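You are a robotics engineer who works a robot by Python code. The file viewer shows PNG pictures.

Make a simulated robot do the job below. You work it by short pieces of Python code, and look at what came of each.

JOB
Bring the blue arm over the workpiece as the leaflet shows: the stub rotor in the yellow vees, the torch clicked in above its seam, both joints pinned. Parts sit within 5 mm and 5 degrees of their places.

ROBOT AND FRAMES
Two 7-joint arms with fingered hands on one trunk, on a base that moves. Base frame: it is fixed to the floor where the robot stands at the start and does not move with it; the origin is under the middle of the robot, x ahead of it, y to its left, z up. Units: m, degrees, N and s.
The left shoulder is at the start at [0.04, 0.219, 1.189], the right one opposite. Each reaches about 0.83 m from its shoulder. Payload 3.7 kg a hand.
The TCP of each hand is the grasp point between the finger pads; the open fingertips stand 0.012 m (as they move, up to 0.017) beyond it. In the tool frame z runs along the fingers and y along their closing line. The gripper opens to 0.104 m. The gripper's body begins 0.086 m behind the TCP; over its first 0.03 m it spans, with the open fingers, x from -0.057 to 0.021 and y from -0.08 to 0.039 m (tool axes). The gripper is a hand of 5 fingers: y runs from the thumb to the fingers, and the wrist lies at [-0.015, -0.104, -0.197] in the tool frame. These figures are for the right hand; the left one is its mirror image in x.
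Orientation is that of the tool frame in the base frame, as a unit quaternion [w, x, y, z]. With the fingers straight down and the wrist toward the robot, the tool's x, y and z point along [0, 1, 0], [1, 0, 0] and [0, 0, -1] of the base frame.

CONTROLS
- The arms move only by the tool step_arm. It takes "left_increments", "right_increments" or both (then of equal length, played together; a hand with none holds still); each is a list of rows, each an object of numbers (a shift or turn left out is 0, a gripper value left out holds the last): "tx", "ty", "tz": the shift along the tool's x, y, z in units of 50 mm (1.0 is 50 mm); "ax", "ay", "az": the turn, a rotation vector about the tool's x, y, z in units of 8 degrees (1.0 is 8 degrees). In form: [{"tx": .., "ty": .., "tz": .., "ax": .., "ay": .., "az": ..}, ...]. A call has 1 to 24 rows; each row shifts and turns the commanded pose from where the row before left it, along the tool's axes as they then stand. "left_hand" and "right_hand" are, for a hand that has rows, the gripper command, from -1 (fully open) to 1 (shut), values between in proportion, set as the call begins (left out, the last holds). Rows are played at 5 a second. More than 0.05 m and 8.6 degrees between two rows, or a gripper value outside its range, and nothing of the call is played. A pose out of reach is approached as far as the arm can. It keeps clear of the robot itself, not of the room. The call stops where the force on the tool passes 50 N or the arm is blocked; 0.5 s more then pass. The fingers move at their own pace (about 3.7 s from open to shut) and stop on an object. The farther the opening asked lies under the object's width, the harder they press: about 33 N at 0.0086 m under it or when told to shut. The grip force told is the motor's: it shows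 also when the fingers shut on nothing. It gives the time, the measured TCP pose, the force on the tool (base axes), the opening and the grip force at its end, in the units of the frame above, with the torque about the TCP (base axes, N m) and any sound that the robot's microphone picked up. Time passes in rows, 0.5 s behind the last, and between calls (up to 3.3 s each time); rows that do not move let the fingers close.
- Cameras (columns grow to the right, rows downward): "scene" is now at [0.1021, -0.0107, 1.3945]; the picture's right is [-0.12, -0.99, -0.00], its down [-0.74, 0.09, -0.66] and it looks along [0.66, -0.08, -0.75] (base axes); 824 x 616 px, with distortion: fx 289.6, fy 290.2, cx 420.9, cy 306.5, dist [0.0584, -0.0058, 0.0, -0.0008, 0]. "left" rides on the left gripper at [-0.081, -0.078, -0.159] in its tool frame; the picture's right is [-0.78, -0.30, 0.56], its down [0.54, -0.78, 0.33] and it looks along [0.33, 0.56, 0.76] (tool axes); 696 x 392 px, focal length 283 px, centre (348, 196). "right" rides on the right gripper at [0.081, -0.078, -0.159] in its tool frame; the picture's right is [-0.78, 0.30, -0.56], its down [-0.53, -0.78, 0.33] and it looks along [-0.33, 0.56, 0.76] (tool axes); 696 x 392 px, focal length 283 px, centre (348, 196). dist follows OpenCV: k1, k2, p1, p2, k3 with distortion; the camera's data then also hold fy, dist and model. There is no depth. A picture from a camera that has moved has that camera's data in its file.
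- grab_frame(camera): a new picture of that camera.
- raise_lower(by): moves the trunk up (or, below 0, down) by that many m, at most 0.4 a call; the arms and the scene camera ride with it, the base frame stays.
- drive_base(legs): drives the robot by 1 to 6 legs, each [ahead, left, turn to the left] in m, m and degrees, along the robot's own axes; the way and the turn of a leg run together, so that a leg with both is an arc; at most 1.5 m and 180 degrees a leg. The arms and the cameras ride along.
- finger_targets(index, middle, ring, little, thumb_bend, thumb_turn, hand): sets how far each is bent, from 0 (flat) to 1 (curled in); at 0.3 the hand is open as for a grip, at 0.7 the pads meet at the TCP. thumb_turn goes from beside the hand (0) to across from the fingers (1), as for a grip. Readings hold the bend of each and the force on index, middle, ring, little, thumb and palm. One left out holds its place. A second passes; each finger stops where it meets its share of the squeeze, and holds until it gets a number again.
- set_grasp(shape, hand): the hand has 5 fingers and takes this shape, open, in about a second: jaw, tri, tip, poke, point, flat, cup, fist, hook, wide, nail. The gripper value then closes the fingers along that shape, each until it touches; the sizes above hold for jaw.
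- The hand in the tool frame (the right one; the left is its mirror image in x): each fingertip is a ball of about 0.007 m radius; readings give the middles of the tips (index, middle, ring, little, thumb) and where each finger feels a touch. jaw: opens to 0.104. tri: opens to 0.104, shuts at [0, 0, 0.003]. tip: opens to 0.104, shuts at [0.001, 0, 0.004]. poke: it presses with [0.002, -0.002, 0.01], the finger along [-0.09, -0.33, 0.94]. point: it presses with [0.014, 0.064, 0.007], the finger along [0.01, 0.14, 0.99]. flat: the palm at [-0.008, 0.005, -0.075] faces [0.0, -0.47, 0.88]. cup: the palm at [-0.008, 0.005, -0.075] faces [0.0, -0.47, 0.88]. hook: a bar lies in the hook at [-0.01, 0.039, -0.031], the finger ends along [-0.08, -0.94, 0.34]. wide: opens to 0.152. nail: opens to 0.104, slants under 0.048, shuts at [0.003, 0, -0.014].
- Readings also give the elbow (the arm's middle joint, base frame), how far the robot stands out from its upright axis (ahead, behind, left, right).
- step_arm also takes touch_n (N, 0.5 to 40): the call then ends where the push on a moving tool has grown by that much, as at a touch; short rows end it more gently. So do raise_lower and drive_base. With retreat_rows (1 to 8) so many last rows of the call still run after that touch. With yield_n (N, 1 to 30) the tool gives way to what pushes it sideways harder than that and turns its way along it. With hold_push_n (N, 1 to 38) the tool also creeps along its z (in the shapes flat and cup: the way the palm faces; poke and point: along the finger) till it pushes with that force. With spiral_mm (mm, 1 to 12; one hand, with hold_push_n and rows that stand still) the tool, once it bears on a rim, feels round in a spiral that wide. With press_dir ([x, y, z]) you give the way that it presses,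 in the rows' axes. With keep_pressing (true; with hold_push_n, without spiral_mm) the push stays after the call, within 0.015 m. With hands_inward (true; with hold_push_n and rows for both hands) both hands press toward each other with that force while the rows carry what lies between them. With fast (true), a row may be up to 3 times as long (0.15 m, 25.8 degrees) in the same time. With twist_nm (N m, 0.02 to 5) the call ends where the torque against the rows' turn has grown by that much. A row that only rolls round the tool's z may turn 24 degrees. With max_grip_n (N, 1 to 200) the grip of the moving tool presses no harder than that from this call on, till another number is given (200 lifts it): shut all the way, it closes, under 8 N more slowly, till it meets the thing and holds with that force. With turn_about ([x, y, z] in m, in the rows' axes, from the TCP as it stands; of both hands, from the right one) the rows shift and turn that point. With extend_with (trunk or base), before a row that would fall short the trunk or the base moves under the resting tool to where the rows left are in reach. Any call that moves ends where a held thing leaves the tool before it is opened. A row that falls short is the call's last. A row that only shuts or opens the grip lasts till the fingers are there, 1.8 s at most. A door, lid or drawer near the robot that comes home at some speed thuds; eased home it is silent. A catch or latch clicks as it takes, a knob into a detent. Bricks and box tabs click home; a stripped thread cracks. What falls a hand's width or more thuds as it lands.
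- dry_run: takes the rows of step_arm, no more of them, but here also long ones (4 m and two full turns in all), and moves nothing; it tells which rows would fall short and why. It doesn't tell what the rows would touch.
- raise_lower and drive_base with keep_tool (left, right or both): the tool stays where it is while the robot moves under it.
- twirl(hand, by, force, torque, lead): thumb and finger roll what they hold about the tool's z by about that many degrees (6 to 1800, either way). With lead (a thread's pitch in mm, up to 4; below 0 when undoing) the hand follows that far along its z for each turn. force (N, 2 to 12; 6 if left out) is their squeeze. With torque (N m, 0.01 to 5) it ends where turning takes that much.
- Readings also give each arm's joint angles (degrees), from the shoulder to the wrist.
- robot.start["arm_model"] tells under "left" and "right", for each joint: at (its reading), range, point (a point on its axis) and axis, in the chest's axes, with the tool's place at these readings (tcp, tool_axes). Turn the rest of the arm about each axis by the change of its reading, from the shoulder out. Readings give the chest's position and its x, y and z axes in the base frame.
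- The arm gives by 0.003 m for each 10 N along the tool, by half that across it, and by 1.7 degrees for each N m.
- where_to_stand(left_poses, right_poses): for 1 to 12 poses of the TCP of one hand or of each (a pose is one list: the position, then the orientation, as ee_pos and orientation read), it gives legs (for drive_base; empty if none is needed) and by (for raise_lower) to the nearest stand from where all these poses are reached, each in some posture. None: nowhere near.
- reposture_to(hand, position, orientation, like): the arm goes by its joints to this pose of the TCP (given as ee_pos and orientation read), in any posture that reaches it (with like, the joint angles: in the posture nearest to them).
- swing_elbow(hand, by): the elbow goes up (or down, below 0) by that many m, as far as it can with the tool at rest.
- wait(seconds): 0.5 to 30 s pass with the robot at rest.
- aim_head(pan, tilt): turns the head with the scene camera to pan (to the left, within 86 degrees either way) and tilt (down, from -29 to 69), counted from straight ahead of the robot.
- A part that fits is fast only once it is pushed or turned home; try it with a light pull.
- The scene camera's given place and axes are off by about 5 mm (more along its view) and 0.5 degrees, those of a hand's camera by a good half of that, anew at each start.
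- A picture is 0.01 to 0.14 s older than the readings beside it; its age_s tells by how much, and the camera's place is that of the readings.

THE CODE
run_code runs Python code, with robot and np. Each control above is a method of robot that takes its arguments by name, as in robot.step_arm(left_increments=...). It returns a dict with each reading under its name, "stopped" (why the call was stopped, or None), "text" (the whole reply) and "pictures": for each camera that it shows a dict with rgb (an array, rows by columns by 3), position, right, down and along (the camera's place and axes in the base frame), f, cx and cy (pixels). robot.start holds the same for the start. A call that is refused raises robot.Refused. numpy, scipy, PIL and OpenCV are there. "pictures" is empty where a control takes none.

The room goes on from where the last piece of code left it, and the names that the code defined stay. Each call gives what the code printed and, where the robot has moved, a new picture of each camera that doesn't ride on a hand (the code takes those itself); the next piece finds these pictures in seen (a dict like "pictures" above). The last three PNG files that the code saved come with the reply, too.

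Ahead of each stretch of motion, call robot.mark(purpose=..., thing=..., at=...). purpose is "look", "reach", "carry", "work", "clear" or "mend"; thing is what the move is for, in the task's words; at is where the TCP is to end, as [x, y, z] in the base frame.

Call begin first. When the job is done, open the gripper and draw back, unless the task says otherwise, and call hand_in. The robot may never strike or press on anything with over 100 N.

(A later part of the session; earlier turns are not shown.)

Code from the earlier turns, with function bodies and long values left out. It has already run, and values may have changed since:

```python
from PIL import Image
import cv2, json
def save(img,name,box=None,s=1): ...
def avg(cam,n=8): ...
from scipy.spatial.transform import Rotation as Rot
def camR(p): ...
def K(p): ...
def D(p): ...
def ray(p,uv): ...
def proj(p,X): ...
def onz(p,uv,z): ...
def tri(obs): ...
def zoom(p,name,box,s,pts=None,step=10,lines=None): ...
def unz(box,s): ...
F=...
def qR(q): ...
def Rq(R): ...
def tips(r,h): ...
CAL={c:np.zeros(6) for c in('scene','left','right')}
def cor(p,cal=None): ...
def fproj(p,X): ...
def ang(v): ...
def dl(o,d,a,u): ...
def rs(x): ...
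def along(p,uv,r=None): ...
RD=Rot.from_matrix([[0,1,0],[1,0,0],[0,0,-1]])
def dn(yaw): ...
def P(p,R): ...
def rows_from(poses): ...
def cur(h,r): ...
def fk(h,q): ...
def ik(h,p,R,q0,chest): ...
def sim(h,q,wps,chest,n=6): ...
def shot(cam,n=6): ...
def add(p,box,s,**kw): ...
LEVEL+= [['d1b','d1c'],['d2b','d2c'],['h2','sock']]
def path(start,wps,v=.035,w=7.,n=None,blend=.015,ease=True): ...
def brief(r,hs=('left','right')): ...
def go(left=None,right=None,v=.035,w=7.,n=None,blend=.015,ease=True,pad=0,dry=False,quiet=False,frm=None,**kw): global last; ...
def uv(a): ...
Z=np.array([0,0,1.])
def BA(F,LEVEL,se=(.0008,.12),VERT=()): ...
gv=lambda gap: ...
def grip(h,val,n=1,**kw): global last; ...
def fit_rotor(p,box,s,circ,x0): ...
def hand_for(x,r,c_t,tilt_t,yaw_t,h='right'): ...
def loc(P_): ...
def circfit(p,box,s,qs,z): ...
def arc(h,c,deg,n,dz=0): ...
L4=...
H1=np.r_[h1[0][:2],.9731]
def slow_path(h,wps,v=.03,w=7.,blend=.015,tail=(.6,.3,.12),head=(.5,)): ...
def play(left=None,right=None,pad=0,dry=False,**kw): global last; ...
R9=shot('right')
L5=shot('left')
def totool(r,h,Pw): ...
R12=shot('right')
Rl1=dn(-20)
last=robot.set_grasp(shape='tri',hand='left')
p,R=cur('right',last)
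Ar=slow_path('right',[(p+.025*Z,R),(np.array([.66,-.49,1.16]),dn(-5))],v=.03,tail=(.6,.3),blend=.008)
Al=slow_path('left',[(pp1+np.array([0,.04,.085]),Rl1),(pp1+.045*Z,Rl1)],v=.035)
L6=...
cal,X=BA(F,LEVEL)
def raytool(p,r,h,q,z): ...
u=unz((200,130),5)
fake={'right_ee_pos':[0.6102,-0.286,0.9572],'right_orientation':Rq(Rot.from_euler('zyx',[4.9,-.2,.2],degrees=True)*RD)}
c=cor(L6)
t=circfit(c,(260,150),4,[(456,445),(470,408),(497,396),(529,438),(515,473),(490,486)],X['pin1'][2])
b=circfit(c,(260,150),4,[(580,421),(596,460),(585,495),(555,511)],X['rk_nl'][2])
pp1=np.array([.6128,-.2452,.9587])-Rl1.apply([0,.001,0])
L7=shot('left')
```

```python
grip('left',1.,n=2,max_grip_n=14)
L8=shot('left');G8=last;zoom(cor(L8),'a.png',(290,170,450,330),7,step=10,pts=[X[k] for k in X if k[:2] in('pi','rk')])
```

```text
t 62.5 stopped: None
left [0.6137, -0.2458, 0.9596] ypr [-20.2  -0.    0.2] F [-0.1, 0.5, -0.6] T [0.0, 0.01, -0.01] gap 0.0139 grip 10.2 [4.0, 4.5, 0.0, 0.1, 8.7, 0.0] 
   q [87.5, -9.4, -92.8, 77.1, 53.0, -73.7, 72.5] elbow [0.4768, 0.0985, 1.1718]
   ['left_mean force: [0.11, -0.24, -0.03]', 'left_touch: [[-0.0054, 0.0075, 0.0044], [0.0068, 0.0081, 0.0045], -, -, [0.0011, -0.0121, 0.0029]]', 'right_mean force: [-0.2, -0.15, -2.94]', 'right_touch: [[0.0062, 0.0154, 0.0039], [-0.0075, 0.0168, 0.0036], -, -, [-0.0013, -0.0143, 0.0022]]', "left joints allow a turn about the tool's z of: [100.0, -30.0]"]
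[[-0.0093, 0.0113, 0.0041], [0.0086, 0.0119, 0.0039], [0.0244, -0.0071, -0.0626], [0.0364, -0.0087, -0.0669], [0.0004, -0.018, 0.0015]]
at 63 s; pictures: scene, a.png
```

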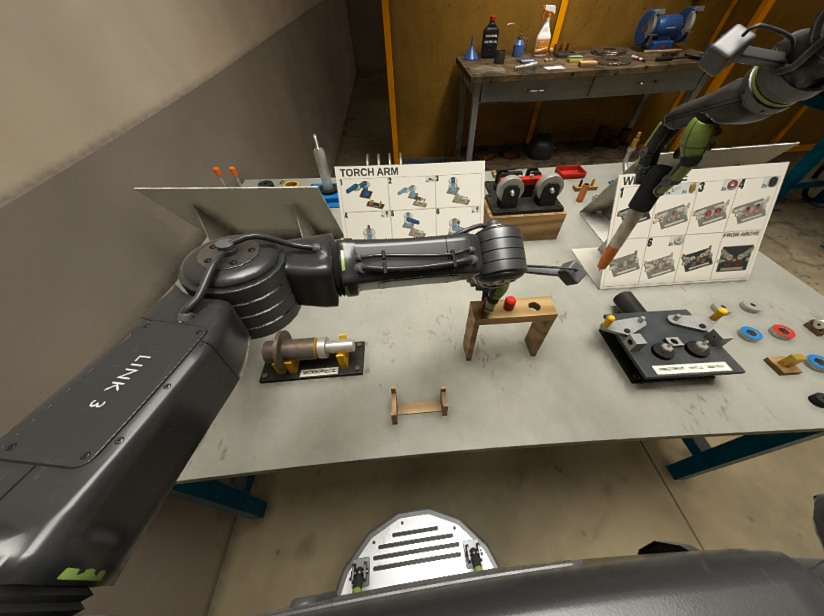

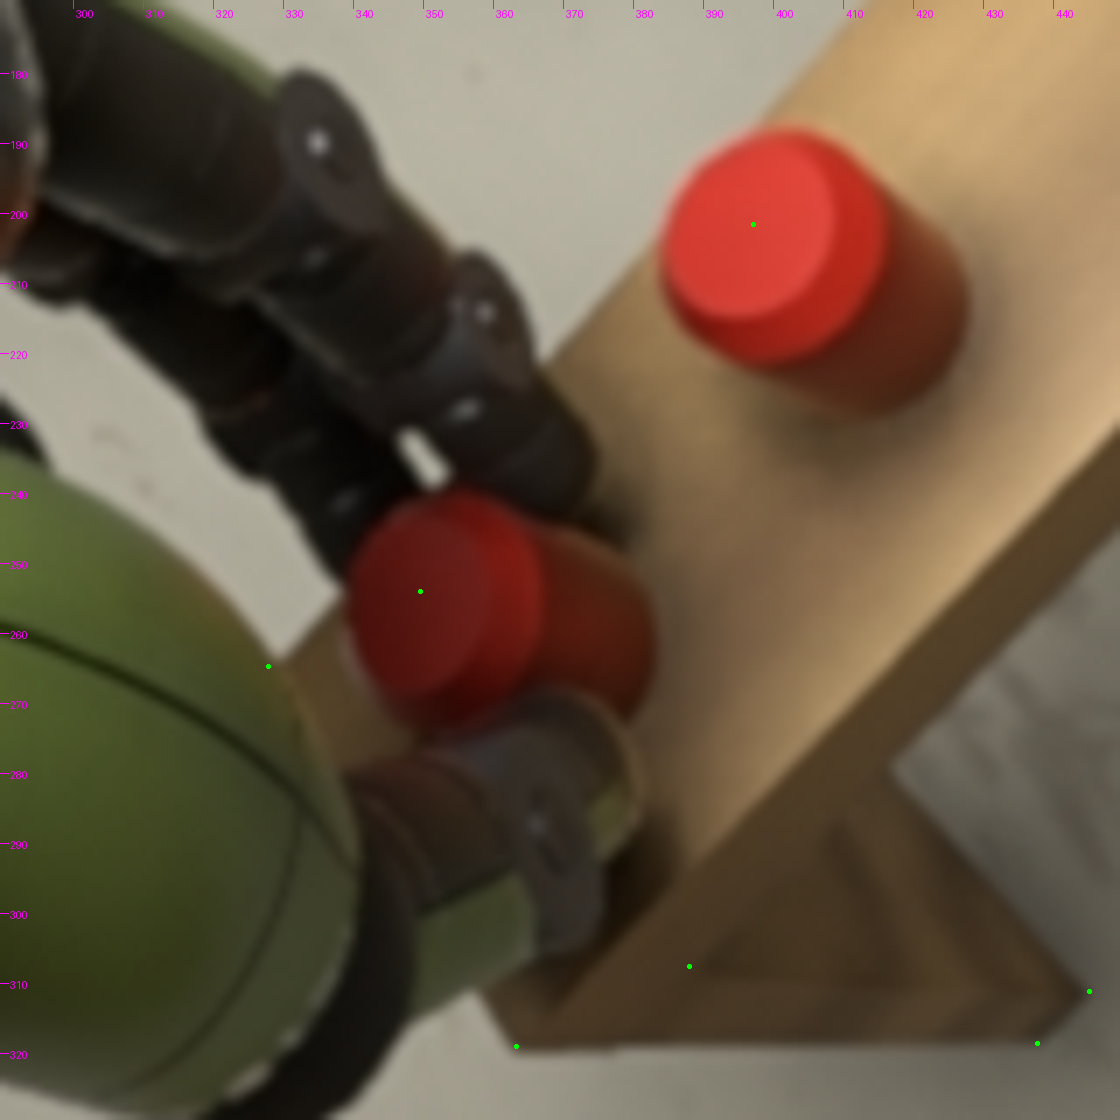

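```python
p,R=cur('left',last)
robot.mark(purpose='carry',thing='pin',at=[float(H1[0]),float(H1[1]),.992])
play(left=slow_path('left',[(p+.068*Z,R)],v=.012,head=(.3,.6),tail=(.6,.3)));print(last['left_fingertips'])
L9=shot('left');G9=last;zoom(cor(L9),'a.png',(320,210,450,320),9,step=10,pts=[X[k] for k in X if k[:2] in('pi','rk')])
S16=shot('scene');zoom(cor(S16),'b.png',(460,250,540,330),12,step=10)
R16=shot('right');zoom(cor(R16),'c.png',(0,0,696,392),2,step=50)
```

```text
t 64.6 stopped: None
left [0.6146, -0.2449, 1.0279] ypr [-20.1  -0.    0.2] F [-0.5, -0.8, -0.7] T [0.0, 0.02, 0.01] gap 0.0139 grip 9.2 [4.1, 4.5, 0.0, 0.0, 8.7, 0.1] 
   q [93.1, -9.2, -86.4, 77.0, 58.1, -79.1, 68.5] elbow [0.4819, 0.1004, 1.2084]
   ['left_touch: [[-0.0056, 0.0071, 0.0039], [0.0072, 0.0075, 0.0039], -, -, [0.0011, -0.0122, 0.0024]]', 'right_touch: [[0.0063, 0.0154, 0.0038], [-0.0063, 0.0164, 0.0022], -, -, [-0.0001, -0.0159, 0.0021]]', "left joints allow a turn about the tool's z of: [100.0, -30.0]"]
[[-0.0093, 0.0113, 0.0041], [0.0086, 0.0119, 0.0039], [0.0251, -0.0045, -0.0648], [0.0372, -0.0043, -0.071], [0.0004, -0.018, 0.0015]]
at 65 s; pictures: scene, a.png, b.png, c.png
```

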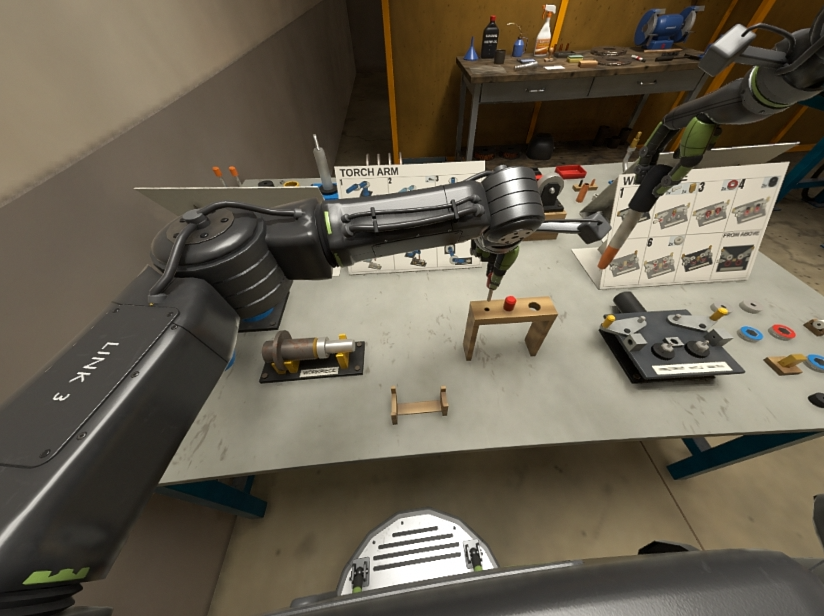

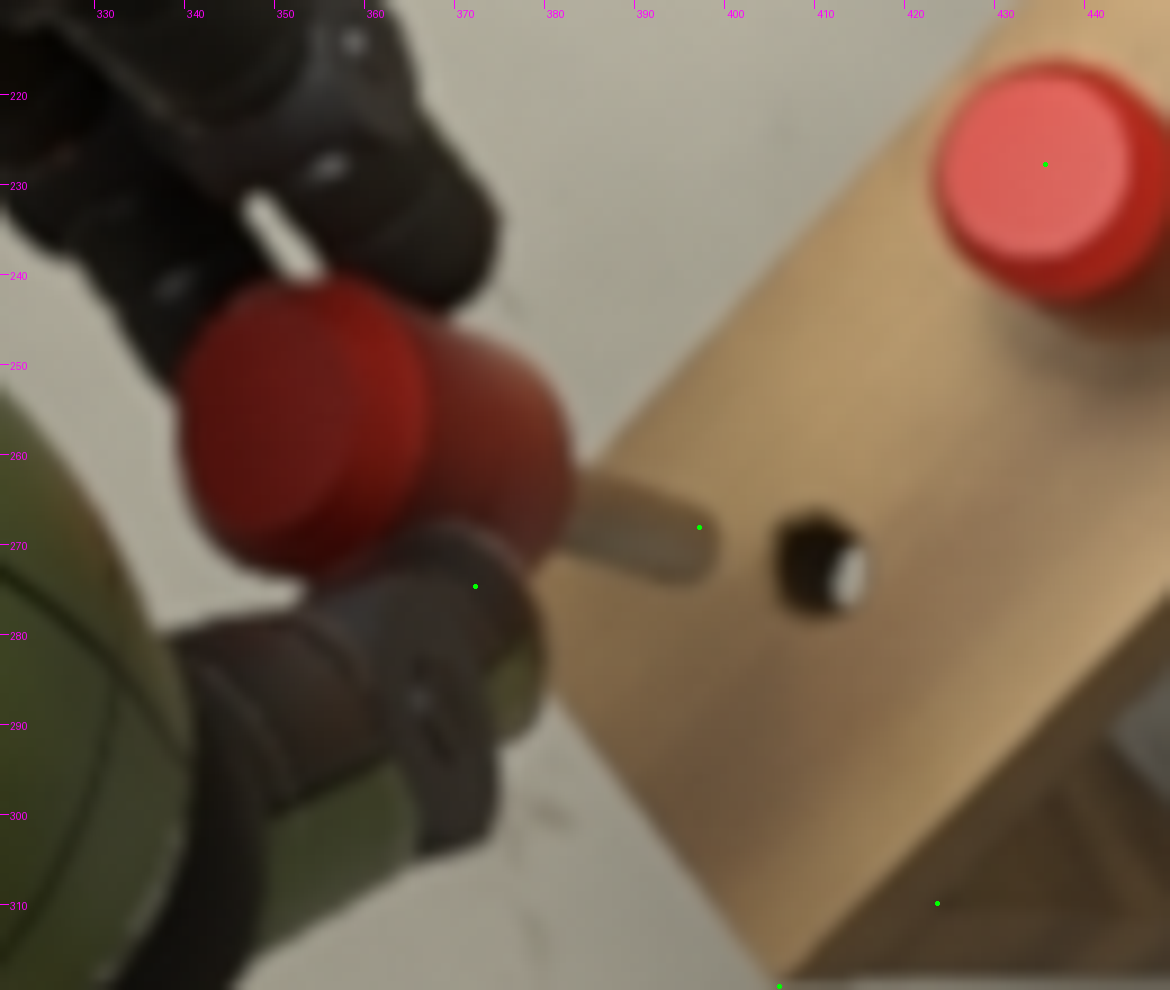

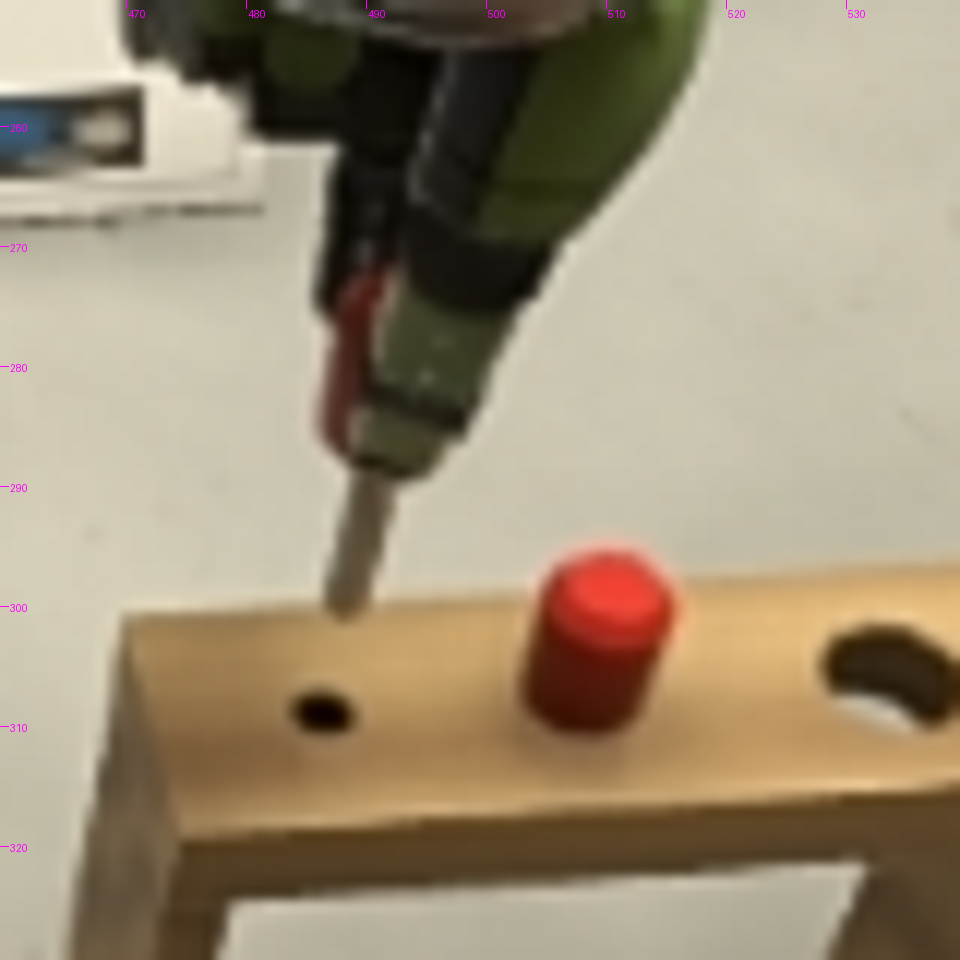

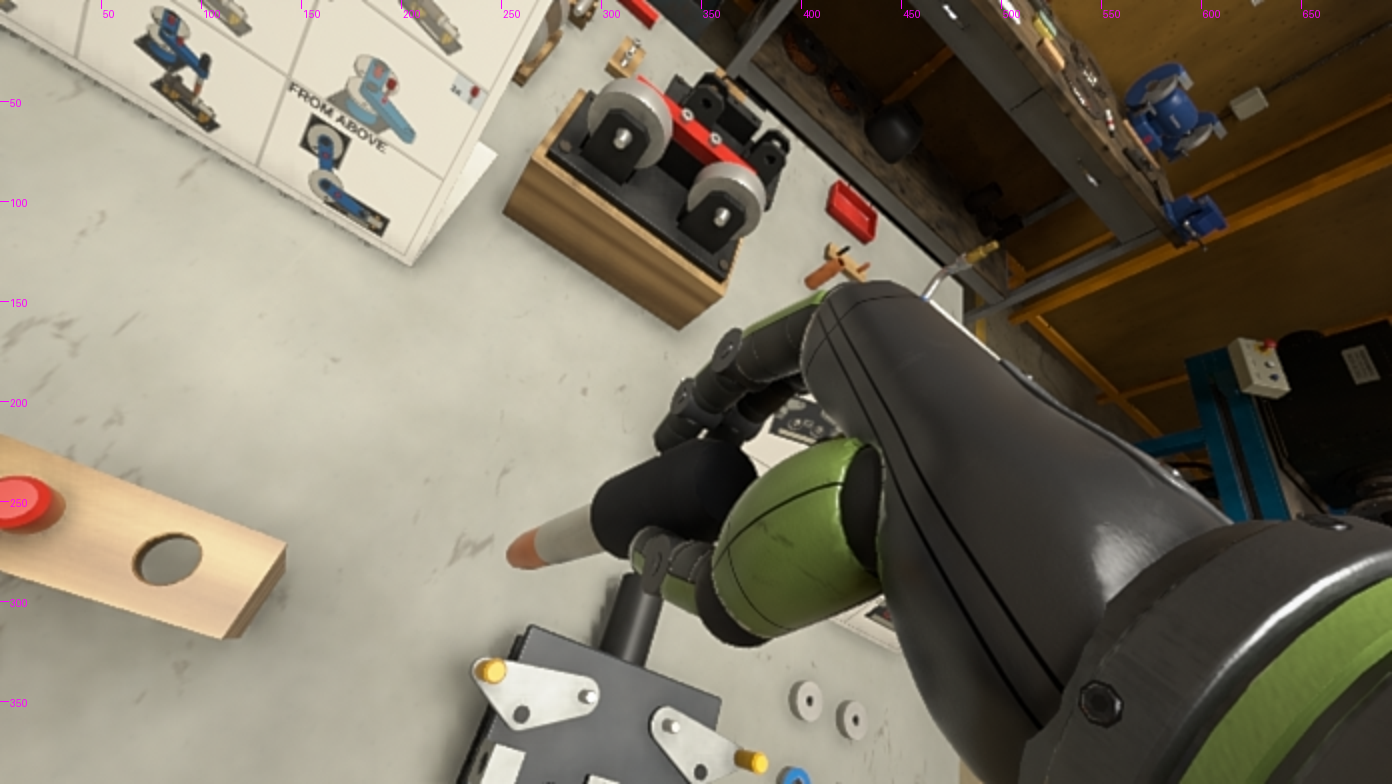

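```python
ul=unz((320,210),9);us=unz((460,250),12);cl=cor(L9);cs=cor(S16)
hole=onz(cl,ul(821,565),.9403);print('hole',hole,onz(cs,us(324,712),.9403))
ds=proj(cs,hole)[0]-us(324,712);print(ds)
tip,e=tri([(cl,ul(677,545)),(cs,us(345,603)+ds)]);print(tip,e,'tool',totool(G9,'left',tip))
ztop=-(.9675-.9595)
print('top',raytool(L9,G9,'left',ul(269,421),ztop))
for z in(.058,.061,.064):print(raytool(L9,G9,'left',ul(677,545),z))
zb=G9['left_ee_pos'][2]-(.9595-.9403)
b=circfit(cl,(320,210),9,[(500,342),(545,385),(571,450),(568,515),(535,575)],zb);print(b,totool(G9,'left',np.r_[b[0][:2],zb]))
```

```text
hole [ 0.6123 -0.2448  0.9403] [ 0.6127 -0.2453  0.9403]
[-0.1879  0.1854]
[ 0.6114 -0.2429  0.9698] [array([0.7, 0.2]), array([-0.2, -0.2])] tool [ 0.0007 -0.0036  0.0581]
top [ 0.0011 -0.0034 -0.008 ]
[ 0.0011 -0.0033  0.058 ]
[ 0.0022 -0.0023  0.061 ]
[ 0.0034 -0.0013  0.064 ]
(array([ 0.6132, -0.2416,  0.0113]), array([ 0.1, -0.2,  0. ,  0.2, -0.1])) [ 0.0025 -0.0024  0.0192]
at 65 s; pictures: none, as the robot has not moved
```

```python
TIP=np.array([.0011,-.0033,.058])
Rh=dn(-5);hv=H1+.014*Z-Rh.apply(TIP)
p,R=cur('left',last)
A=slow_path('left',[(p+np.array([.02,.07,.045]),R),(hv+np.array([-.008,-.05,.05]),Rh),(hv+.02*Z,Rh),(hv,Rh)],v=.04,blend=.015,head=(.3,.7),tail=(.7,.45,.25,.1))
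if play(left=A+[(hv-.055*Z,Rh)],dry=True):
    play(left=A,pad=1);print(hv)
    L10=shot('left');G10=last;tipw=lambda r,h='left':cur(h,r)[0]+cur(h,r)[1].apply(TIP)
    zoom(cor(L10),'a.png',(320,210,450,320),9,step=10,pts=[H1,tipw(last)])
    zoom(cor(L10),'c.png',(200,100,600,392),3,step=20)
    S17=shot('scene');zoom(cor(S17),'b.png',(175,220,255,300),12,step=10,pts=[H1,tipw(last)])
```

```text
20 every row is in reach
left fingertips at the last pose, as now bent (base frame): [[0.781, 0.296, 0.984], [0.784, 0.314, 0.984], [0.768, 0.332, 1.053], [0.769, 0.344, 1.059], [0.753, 0.308, 0.986]]
t 68.9 stopped: None
left [0.7721, 0.3069, 1.042] ypr [-4.9 -0.2 -0.3] F [-0.6, 0.5, -0.7] T [0.0, 0.02, 0.02] gap 0.0132 grip 14.7 [5.1, 6.9, 0.0, 0.1, 12.5, 0.0] 
   q [88.9, 50.9, -77.9, 69.5, 76.7, -63.9, 14.5] elbow [0.3867, 0.4028, 1.1899]
   ['left_touch: [[-0.0064, 0.0064, 0.004], [0.007, 0.0074, 0.0046], -, -, [0.0008, -0.0113, 0.0038]]', 'right_touch: [[0.007, 0.0141, 0.0048], [-0.0077, 0.0174, 0.0035], -, -, [-0.0001, -0.0158, 0.0027]]', "left joints allow a turn about the tool's z of: [50.0, -100.0]"]
[0.7747 0.306  1.0451]
at 69 s; pictures: scene, a.png, c.png, b.png
```

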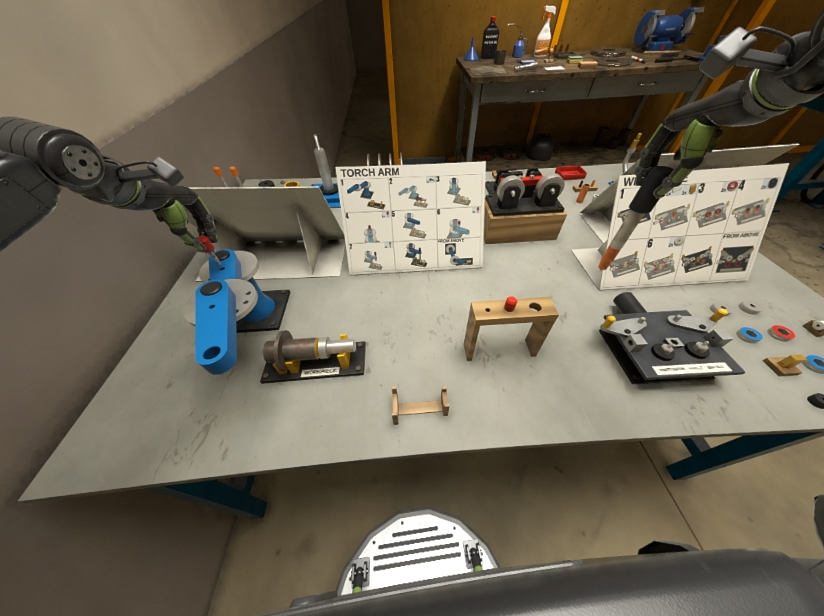

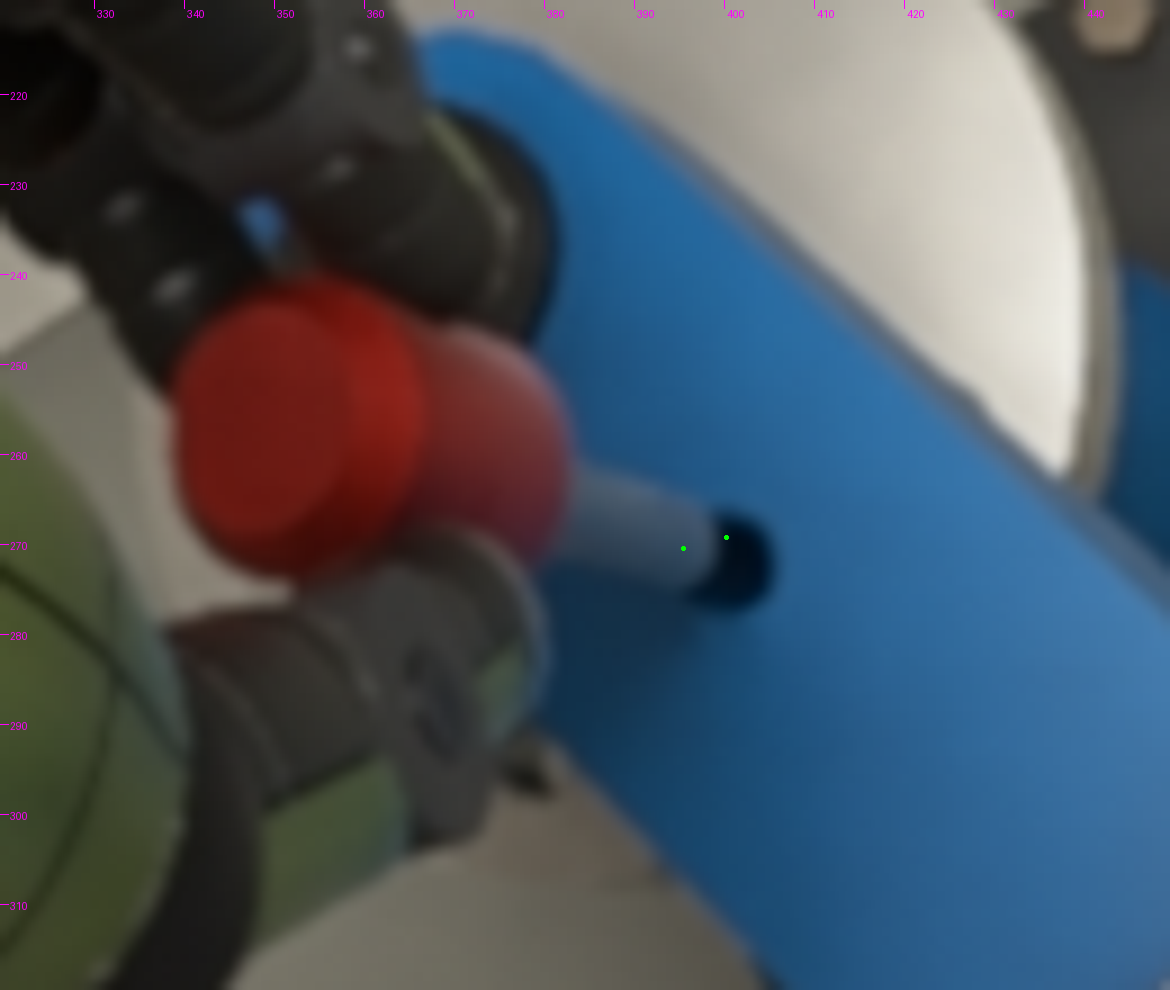

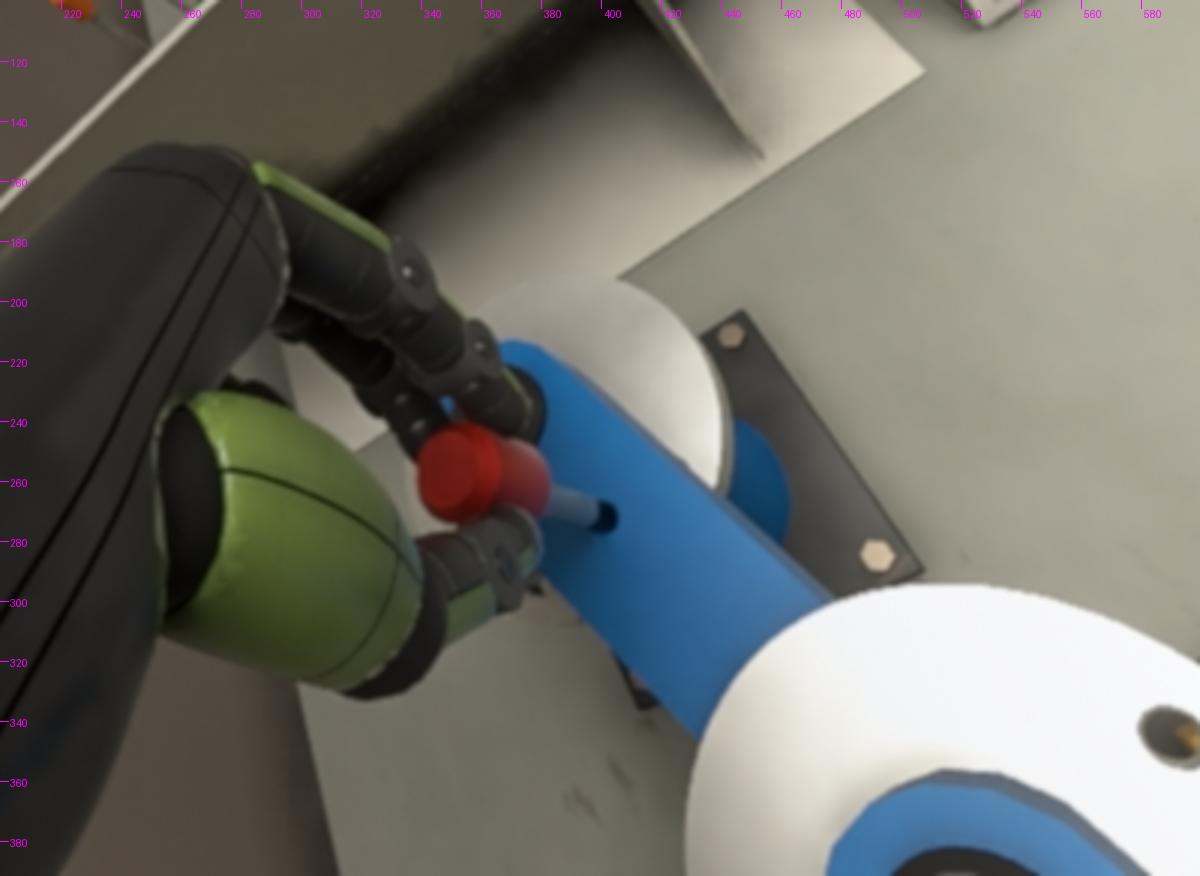

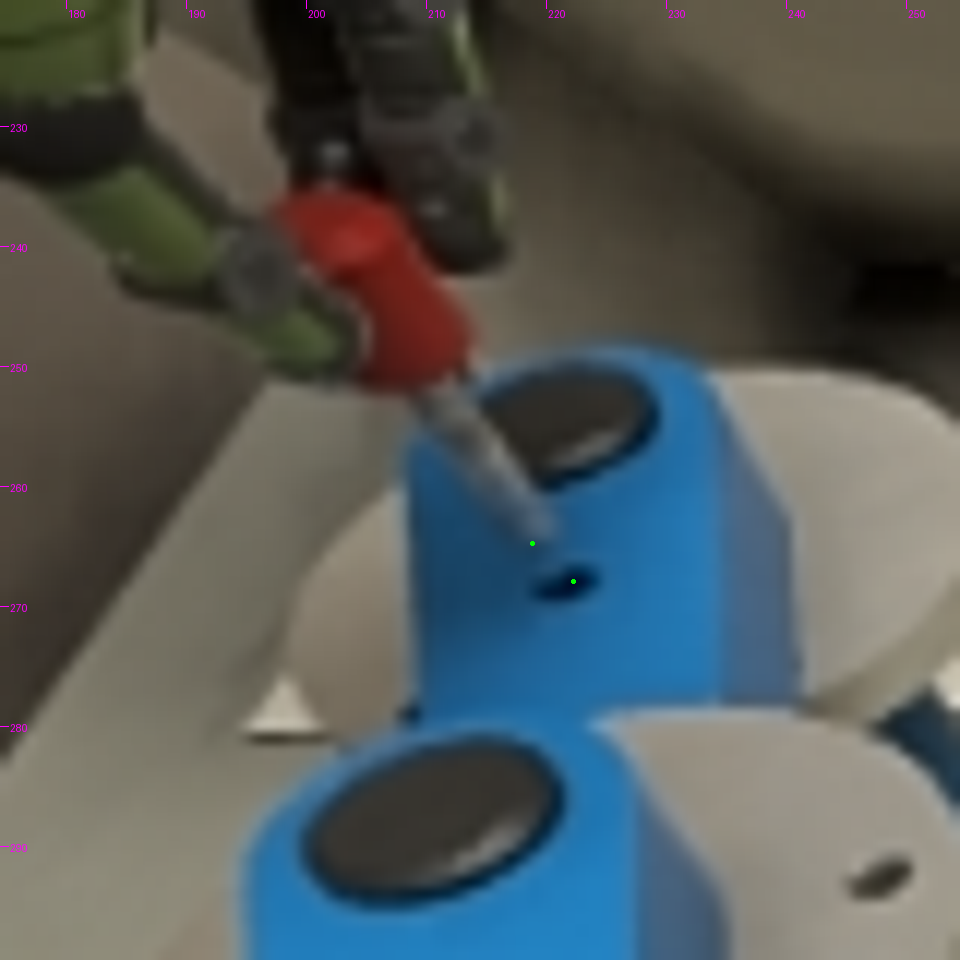

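```python
ul=unz((320,210),9);us=unz((175,220),12);cl=cor(L10);cs=cor(S17)
hole=onz(cl,ul(726,562),.9731);print('hole',hole,onz(cs,us(565,583),.9731))
ds=proj(cs,hole)[0]-us(565,583)
tip,e=tri([(cl,ul(678,546)),(cs,us(532,532)+ds)]);print(tip,e,'tool',totool(last,'left',tip),'hole-tip',hole-tip)
top,e=tri([(cl,ul(263,422)),(cs,us(328,213)+ds)]);print(top,e,'tool',totool(last,'left',top))
tt=raytool(L10,last,'left',ul(678,546),.058);ht=totool(last,'left',hole);print(tt,ht,ht-tt)
print('top',raytool(L10,last,'left',ul(263,422),-.008))
im=L10['rgb'][255:290,378:415].astype(float);im=np.clip((im-im.min())/(im.max()-im.min()),0,1)**.7
Image.fromarray((im*255).astype(np.uint8)).resize((37*25,35*25),Image.BICUBIC).save('a.png')
```

```text
hole [0.7697 0.3086 0.9731] [0.7712 0.3087 0.9731]
[0.7692 0.3079 0.9852] [array([ 0.1, -0.1]), array([-0.,  0.])] tool [ 0.0009 -0.0033  0.0568] hole-tip [ 0.0005  0.0007 -0.0121]
[0.77   0.3074 1.0507] [array([ 1.5, -2.2]), array([-1.1,  0.2])] tool [ 0.0003 -0.0021 -0.0088]
[ 0.0015 -0.0029  0.058 ] [ 0.0017 -0.0029  0.0689] [0.0002 0.     0.0109]
top [ 0.0023 -0.0025 -0.008 ]
at 69 s; pictures: a.png
```

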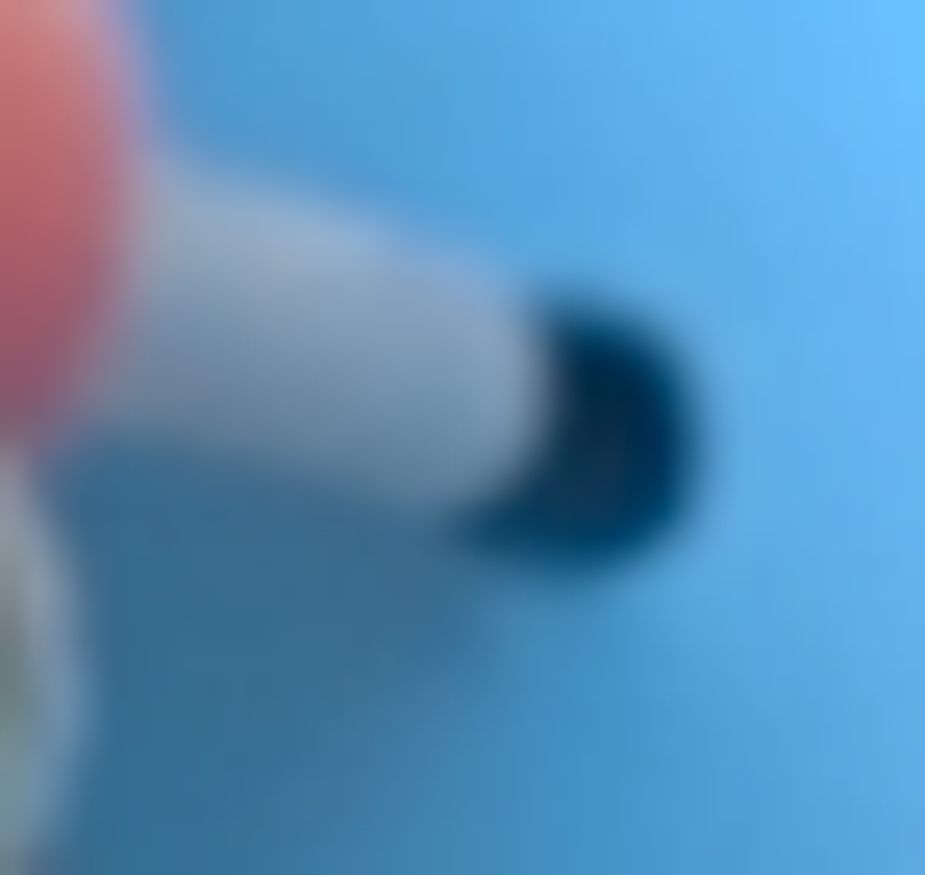

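```python
def descend(h,steps,side=(0,0),**kw):
    p,R=cur(h,last);A=[(p,R)];z=0
    for i,s_ in enumerate(steps):
        z+=s_;A.append((p+np.r_[np.array(side)*min(1,(i+1)/2),-z],R))
    return play(**{h:A},**kw)
p,R=cur('left',last)
robot.mark(purpose='carry',thing='pin',at=list(map(float,p-.05*Z)))
descend('left',[.003]*2+[.002]*5+[.0045]*7+[.002]*3,side=(.0002,.0003),touch_n=3)
L11=shot('left');zoom(cor(L11),'a.png',(320,210,450,320),9,step=10)
S18=shot('scene');zoom(cor(S18),'b.png',(175,220,255,300),12,step=10)
```

```text
t 72.9 stopped: stopped in row 17 (left hand): the force on the tool changed by as much as was asked; the commanded pose now lies on the row's line, as far along as the tool got
left [0.7724, 0.3068, 0.993] ypr [-4.9 -0.1 -0.1] F [-0.4, -0.3, 0.9] T [0.0, 0.07, 0.0] gap 0.014 grip 14.0 [7.2, 7.7, 0.0, 0.0, 13.6, 0.0] 
   q [83.2, 51.3, -78.1, 70.3, 74.5, -58.6, 15.7] elbow [0.3813, 0.4085, 1.1655]
   ['left_touch: [[-0.0043, 0.007, 0.005], [0.0066, 0.0078, 0.0045], -, -, [0.0008, -0.0115, 0.0031]]', 'right_touch: [[0.007, 0.0144, 0.0045], [-0.0086, 0.0164, 0.0028], -, -, [0.0, -0.0158, 0.0028]]', "left joints allow a turn about the tool's z of: [50.0, -100.0]", "stopped in row 17 (left hand): the force on the tool changed by as much as was asked; the commanded pose now lies on the row's line, as far along as the tool got"]
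at 73 s; pictures: scene, a.png, b.png
```

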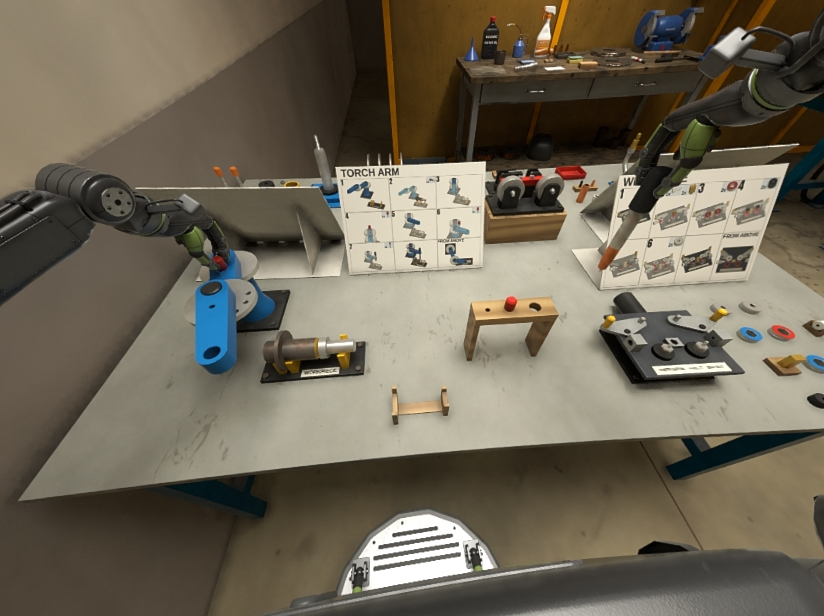

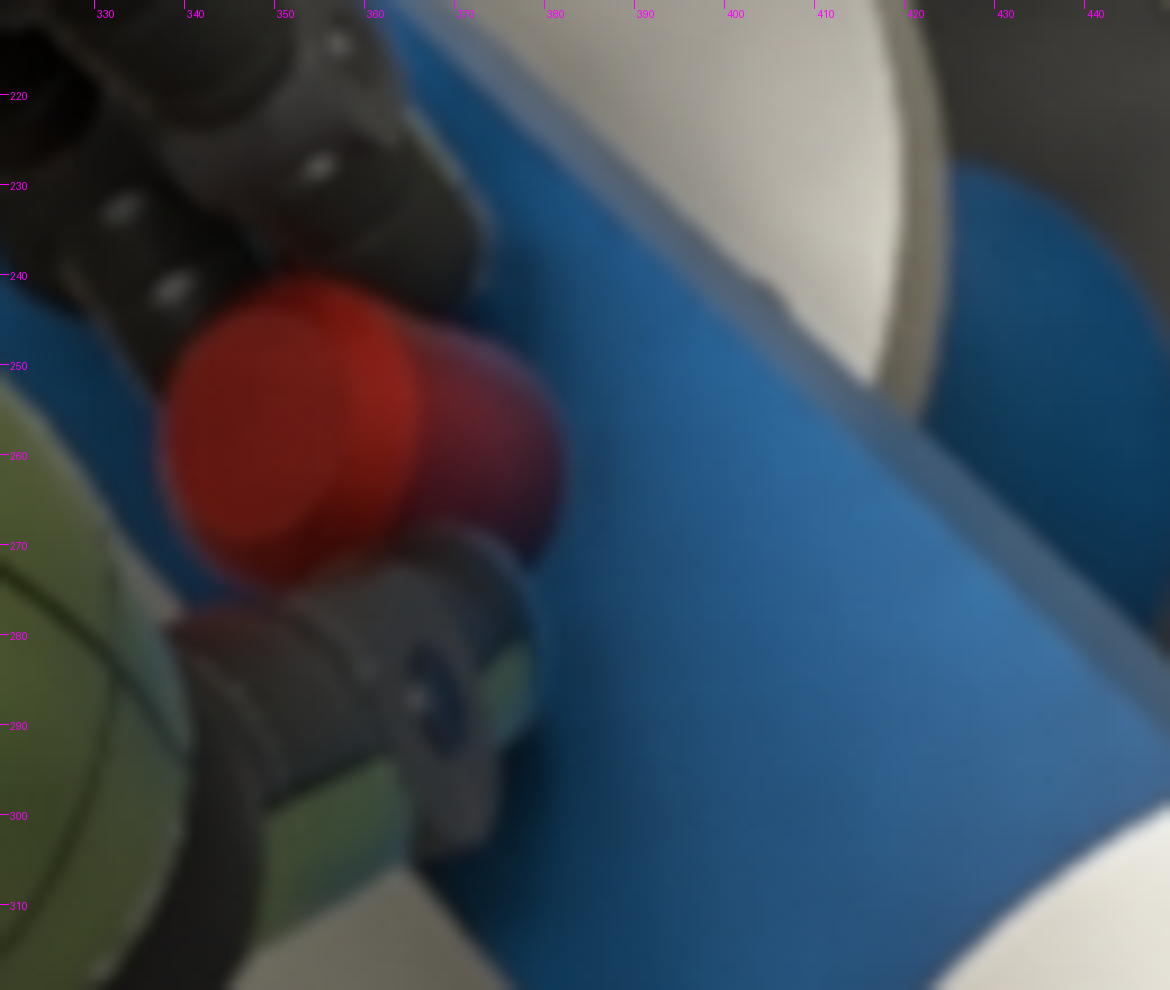

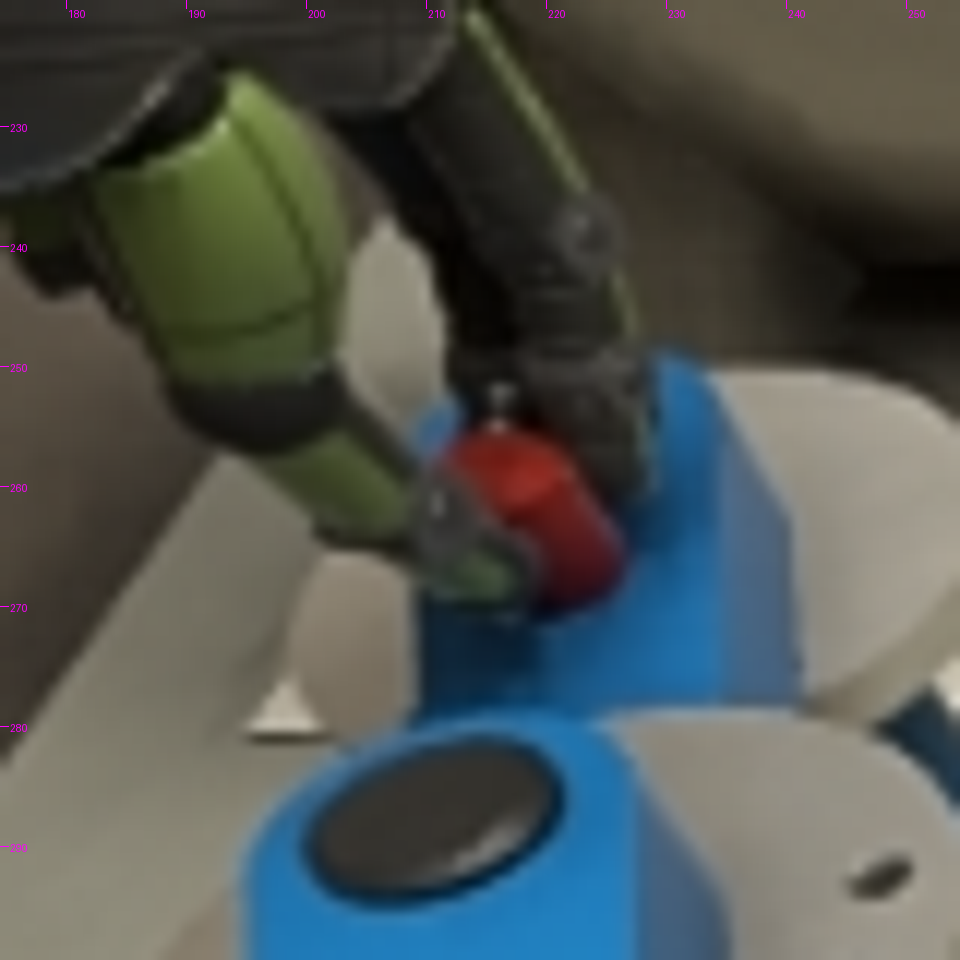

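```python
p,R=cur('left',last)
robot.mark(purpose='work',thing='pin',at=list(map(float,p-.001*Z)))
descend('left',[.002,.0015],pad=2)
print([l for l in last['text'].split('\n') if 'sound' in l or 'click' in l])
```

```text
t 73.8 stopped: None
left [0.7719, 0.3066, 0.9914] ypr [-4.8 -0.3 -0.2] F [-0.6, 0.2, 3.5] T [0.01, 0.01, 0.02] gap 0.0148 grip 14.3 [6.0, 8.3, 0.0, 0.0, 13.8, 0.1] 
   q [83.0, 51.5, -78.0, 70.6, 74.2, -58.2, 15.9] elbow [0.3813, 0.4085, 1.1655]
   ['left_mean force: [-0.03, -0.01, 4.0]', 'left_touch: [[-0.0054, 0.0058, 0.0043], [0.0072, 0.0072, 0.0046], -, -, [0.0015, -0.0117, 0.0014]]', 'right_mean force: [0.02, -0.14, -2.99]', 'right_touch: [[0.0075, 0.0155, 0.0039], [-0.0088, 0.017, 0.0031], -, -, [0.0, -0.0169, 0.0026]]', "left joints allow a turn about the tool's z of: [50.0, -100.0]"]
[]
at 74 s; pictures: scene
```

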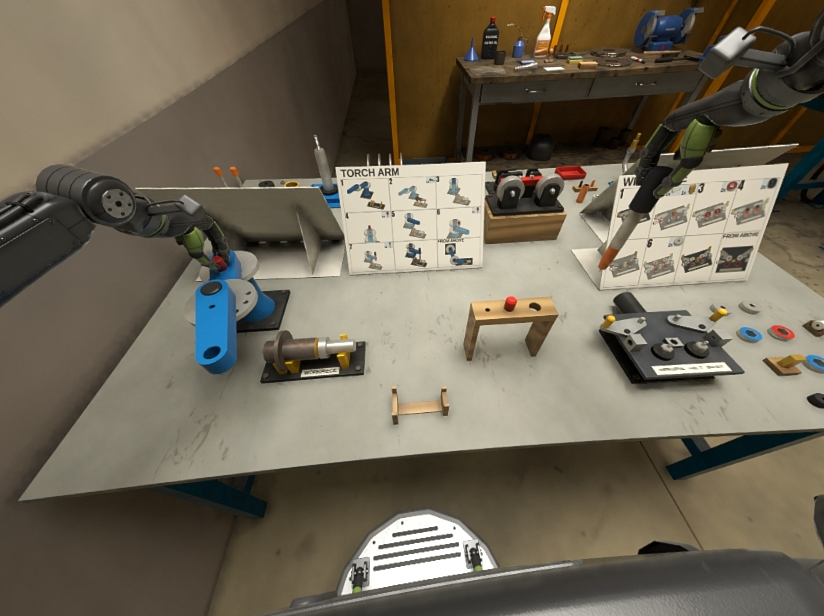

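```python
descend('left',[.002,.002],pad=2,max_grip_n=20)
L12=shot('left');zoom(cor(L12),'a.png',(320,210,450,320),9,step=10)
```

```text
t 74.7 stopped: None
left [0.7719, 0.3069, 0.9914] ypr [-4.8 -0.6 -0.2] F [-0.3, 2.0, 10.5] T [0.02, 0.01, 0.04] gap 0.0137 grip 20.2 [8.2, 12.4, 0.0, 0.0, 19.8, 0.0] 
   q [82.7, 51.4, -77.9, 70.5, 74.0, -58.0, 16.1] elbow [0.3808, 0.4043, 1.1655]
   ['left_mean force: [-1.08, 1.11, 10.46]', 'left_touch: [[-0.0059, 0.0062, 0.0026], [0.0065, 0.0079, 0.0044], -, -, [0.0018, -0.0113, 0.0015]]', 'right_mean force: [0.12, -0.18, -3.09]', 'right_touch: [[0.006, 0.0153, 0.004], [-0.0081, 0.0169, 0.0029], -, -, [0.0001, -0.0161, 0.0036]]', "left joints allow a turn about the tool's z of: [50.0, -100.0]"]
at 75 s; pictures: scene, a.png
```

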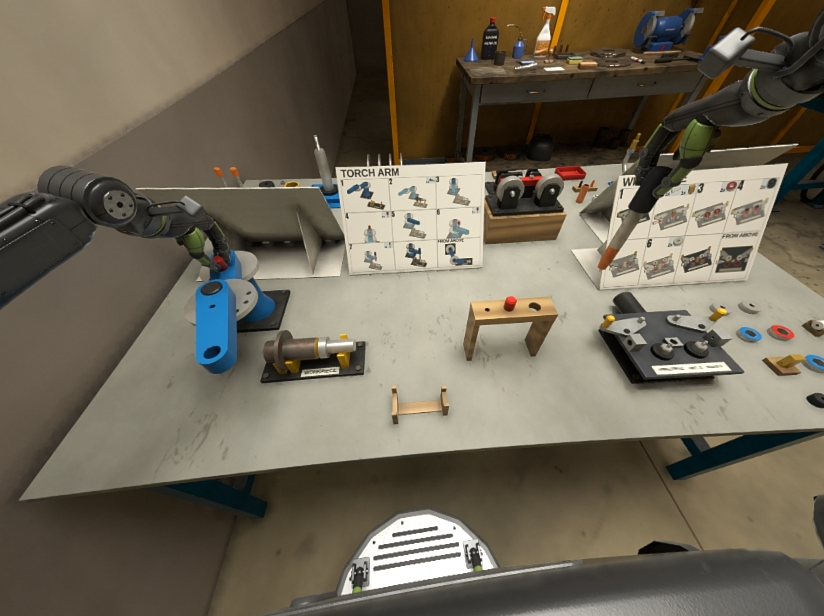

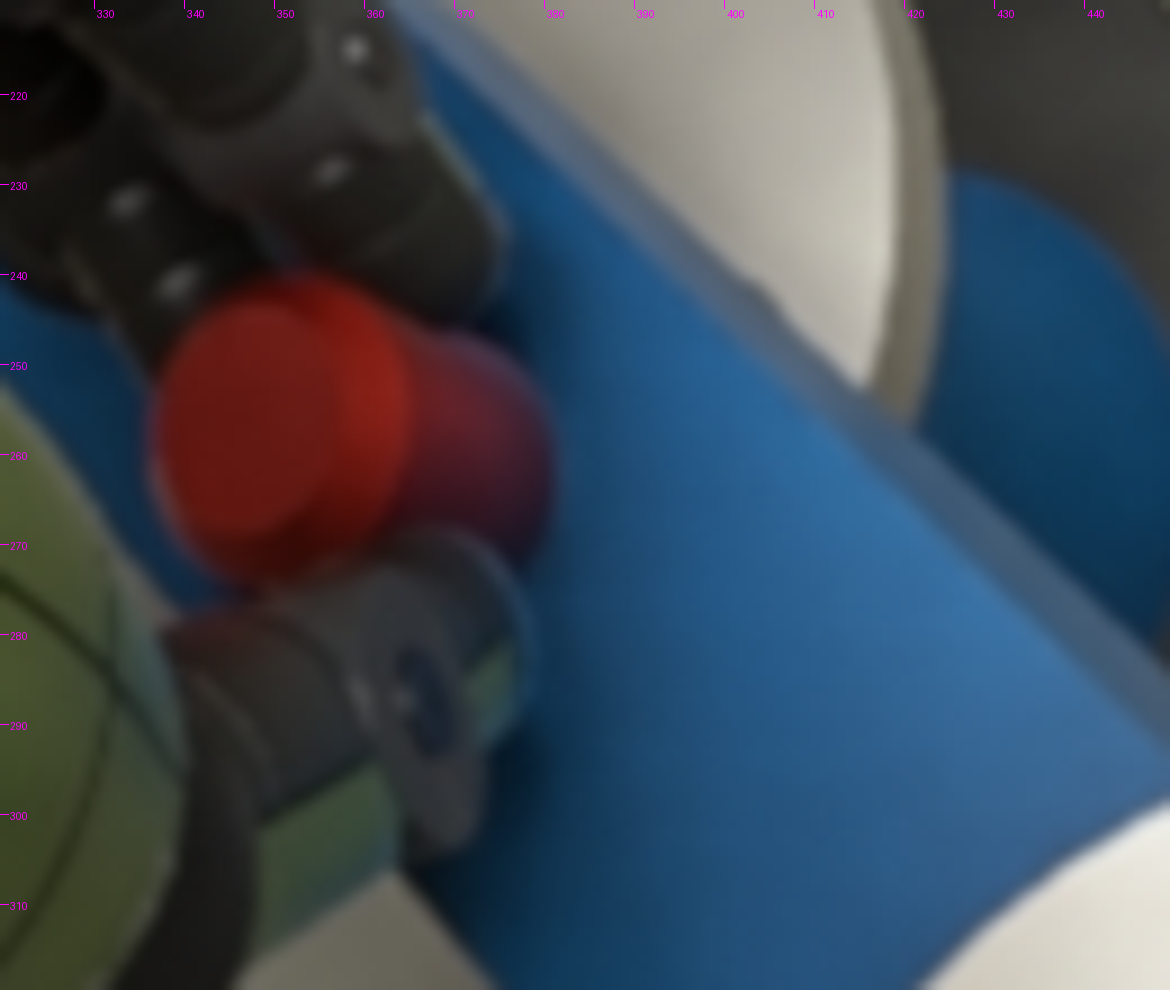

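```python
def blob(p,c,rad=12,thr=.5):
    im=p['rgb'].astype(float).sum(2);c=np.round(c).astype(int);sub=im[c[1]-rad:c[1]+rad+1,c[0]-rad:c[0]+rad+1]
    big=cv2.resize(sub,None,fx=8,fy=8,interpolation=cv2.INTER_CUBIC);m=(big<big[rad*8,rad*8]+(np.percentile(big,70)-big[rad*8,rad*8])*thr).astype(np.uint8)
    n,lab=cv2.connectedComponents(m);yy,xx=np.nonzero(lab==lab[rad*8,rad*8]);return np.array([(xx.mean()+.5)/8-.5+c[0]-rad,(yy.mean()+.5)/8-.5+c[1]-rad])
cs=cor(S18);E2=np.array([.6642,.2733,0])
sk=onz(cs,blob(cs,proj(cs,E2+.15*uv(199)+1.0135*Z)[0]),1.0135);a2=ang(sk-E2);print(sk,a2,np.linalg.norm((sk-E2)[:2]),onz(cs,unz((175,220),12)(432,818),1.015))
g2=E2+.095*uv(a2)+1.003*Z;Rg=dn(a2-270)
p,R=cur('left',last)
A=slow_path('left',[(p+.045*Z,R),(p+np.array([-.03,-.01,.075]),dn(-12)),(g2+.06*Z,Rg),(g2,Rg)],v=.035,w=8,blend=.012,head=(.3,.6),tail=(.6,.35,.15))
play(left=A,dry=True)
sim('left',last['left_joint angles'],[(g2+.06*Z,Rg),(g2,Rg),(E2+.095*uv(258)+1.003*Z,dn(-12))],np.array(last['chest position']))
```

```text
[0.5197 0.2256 1.0135] 198.28982944811926 0.15214641005593313 [0.664  0.2741 1.015 ]
15 every row is in reach
left fingertips at the last pose, as now bent (base frame): [[0.568, 0.232, 0.996], [0.586, 0.235, 0.996], [0.597, 0.255, 1.065], [0.608, 0.26, 1.07], [0.569, 0.26, 0.997]]
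[0.574  0.2435 1.063 ] [ 82.  70. -67.  98. 115. -79. -43.] 0.0 elbow [0.297 0.461 1.18 ]
[0.574  0.2435 1.003 ] [ 75.  71. -70. 100. 113. -71. -47.] 0.0 elbow [0.288 0.464 1.166]
[0.6444 0.1804 1.003 ] [ 79.  59. -74. 111.  63. -69.  42.] 0.0 elbow [0.349 0.431 1.161]
at 75 s; pictures: scene
```

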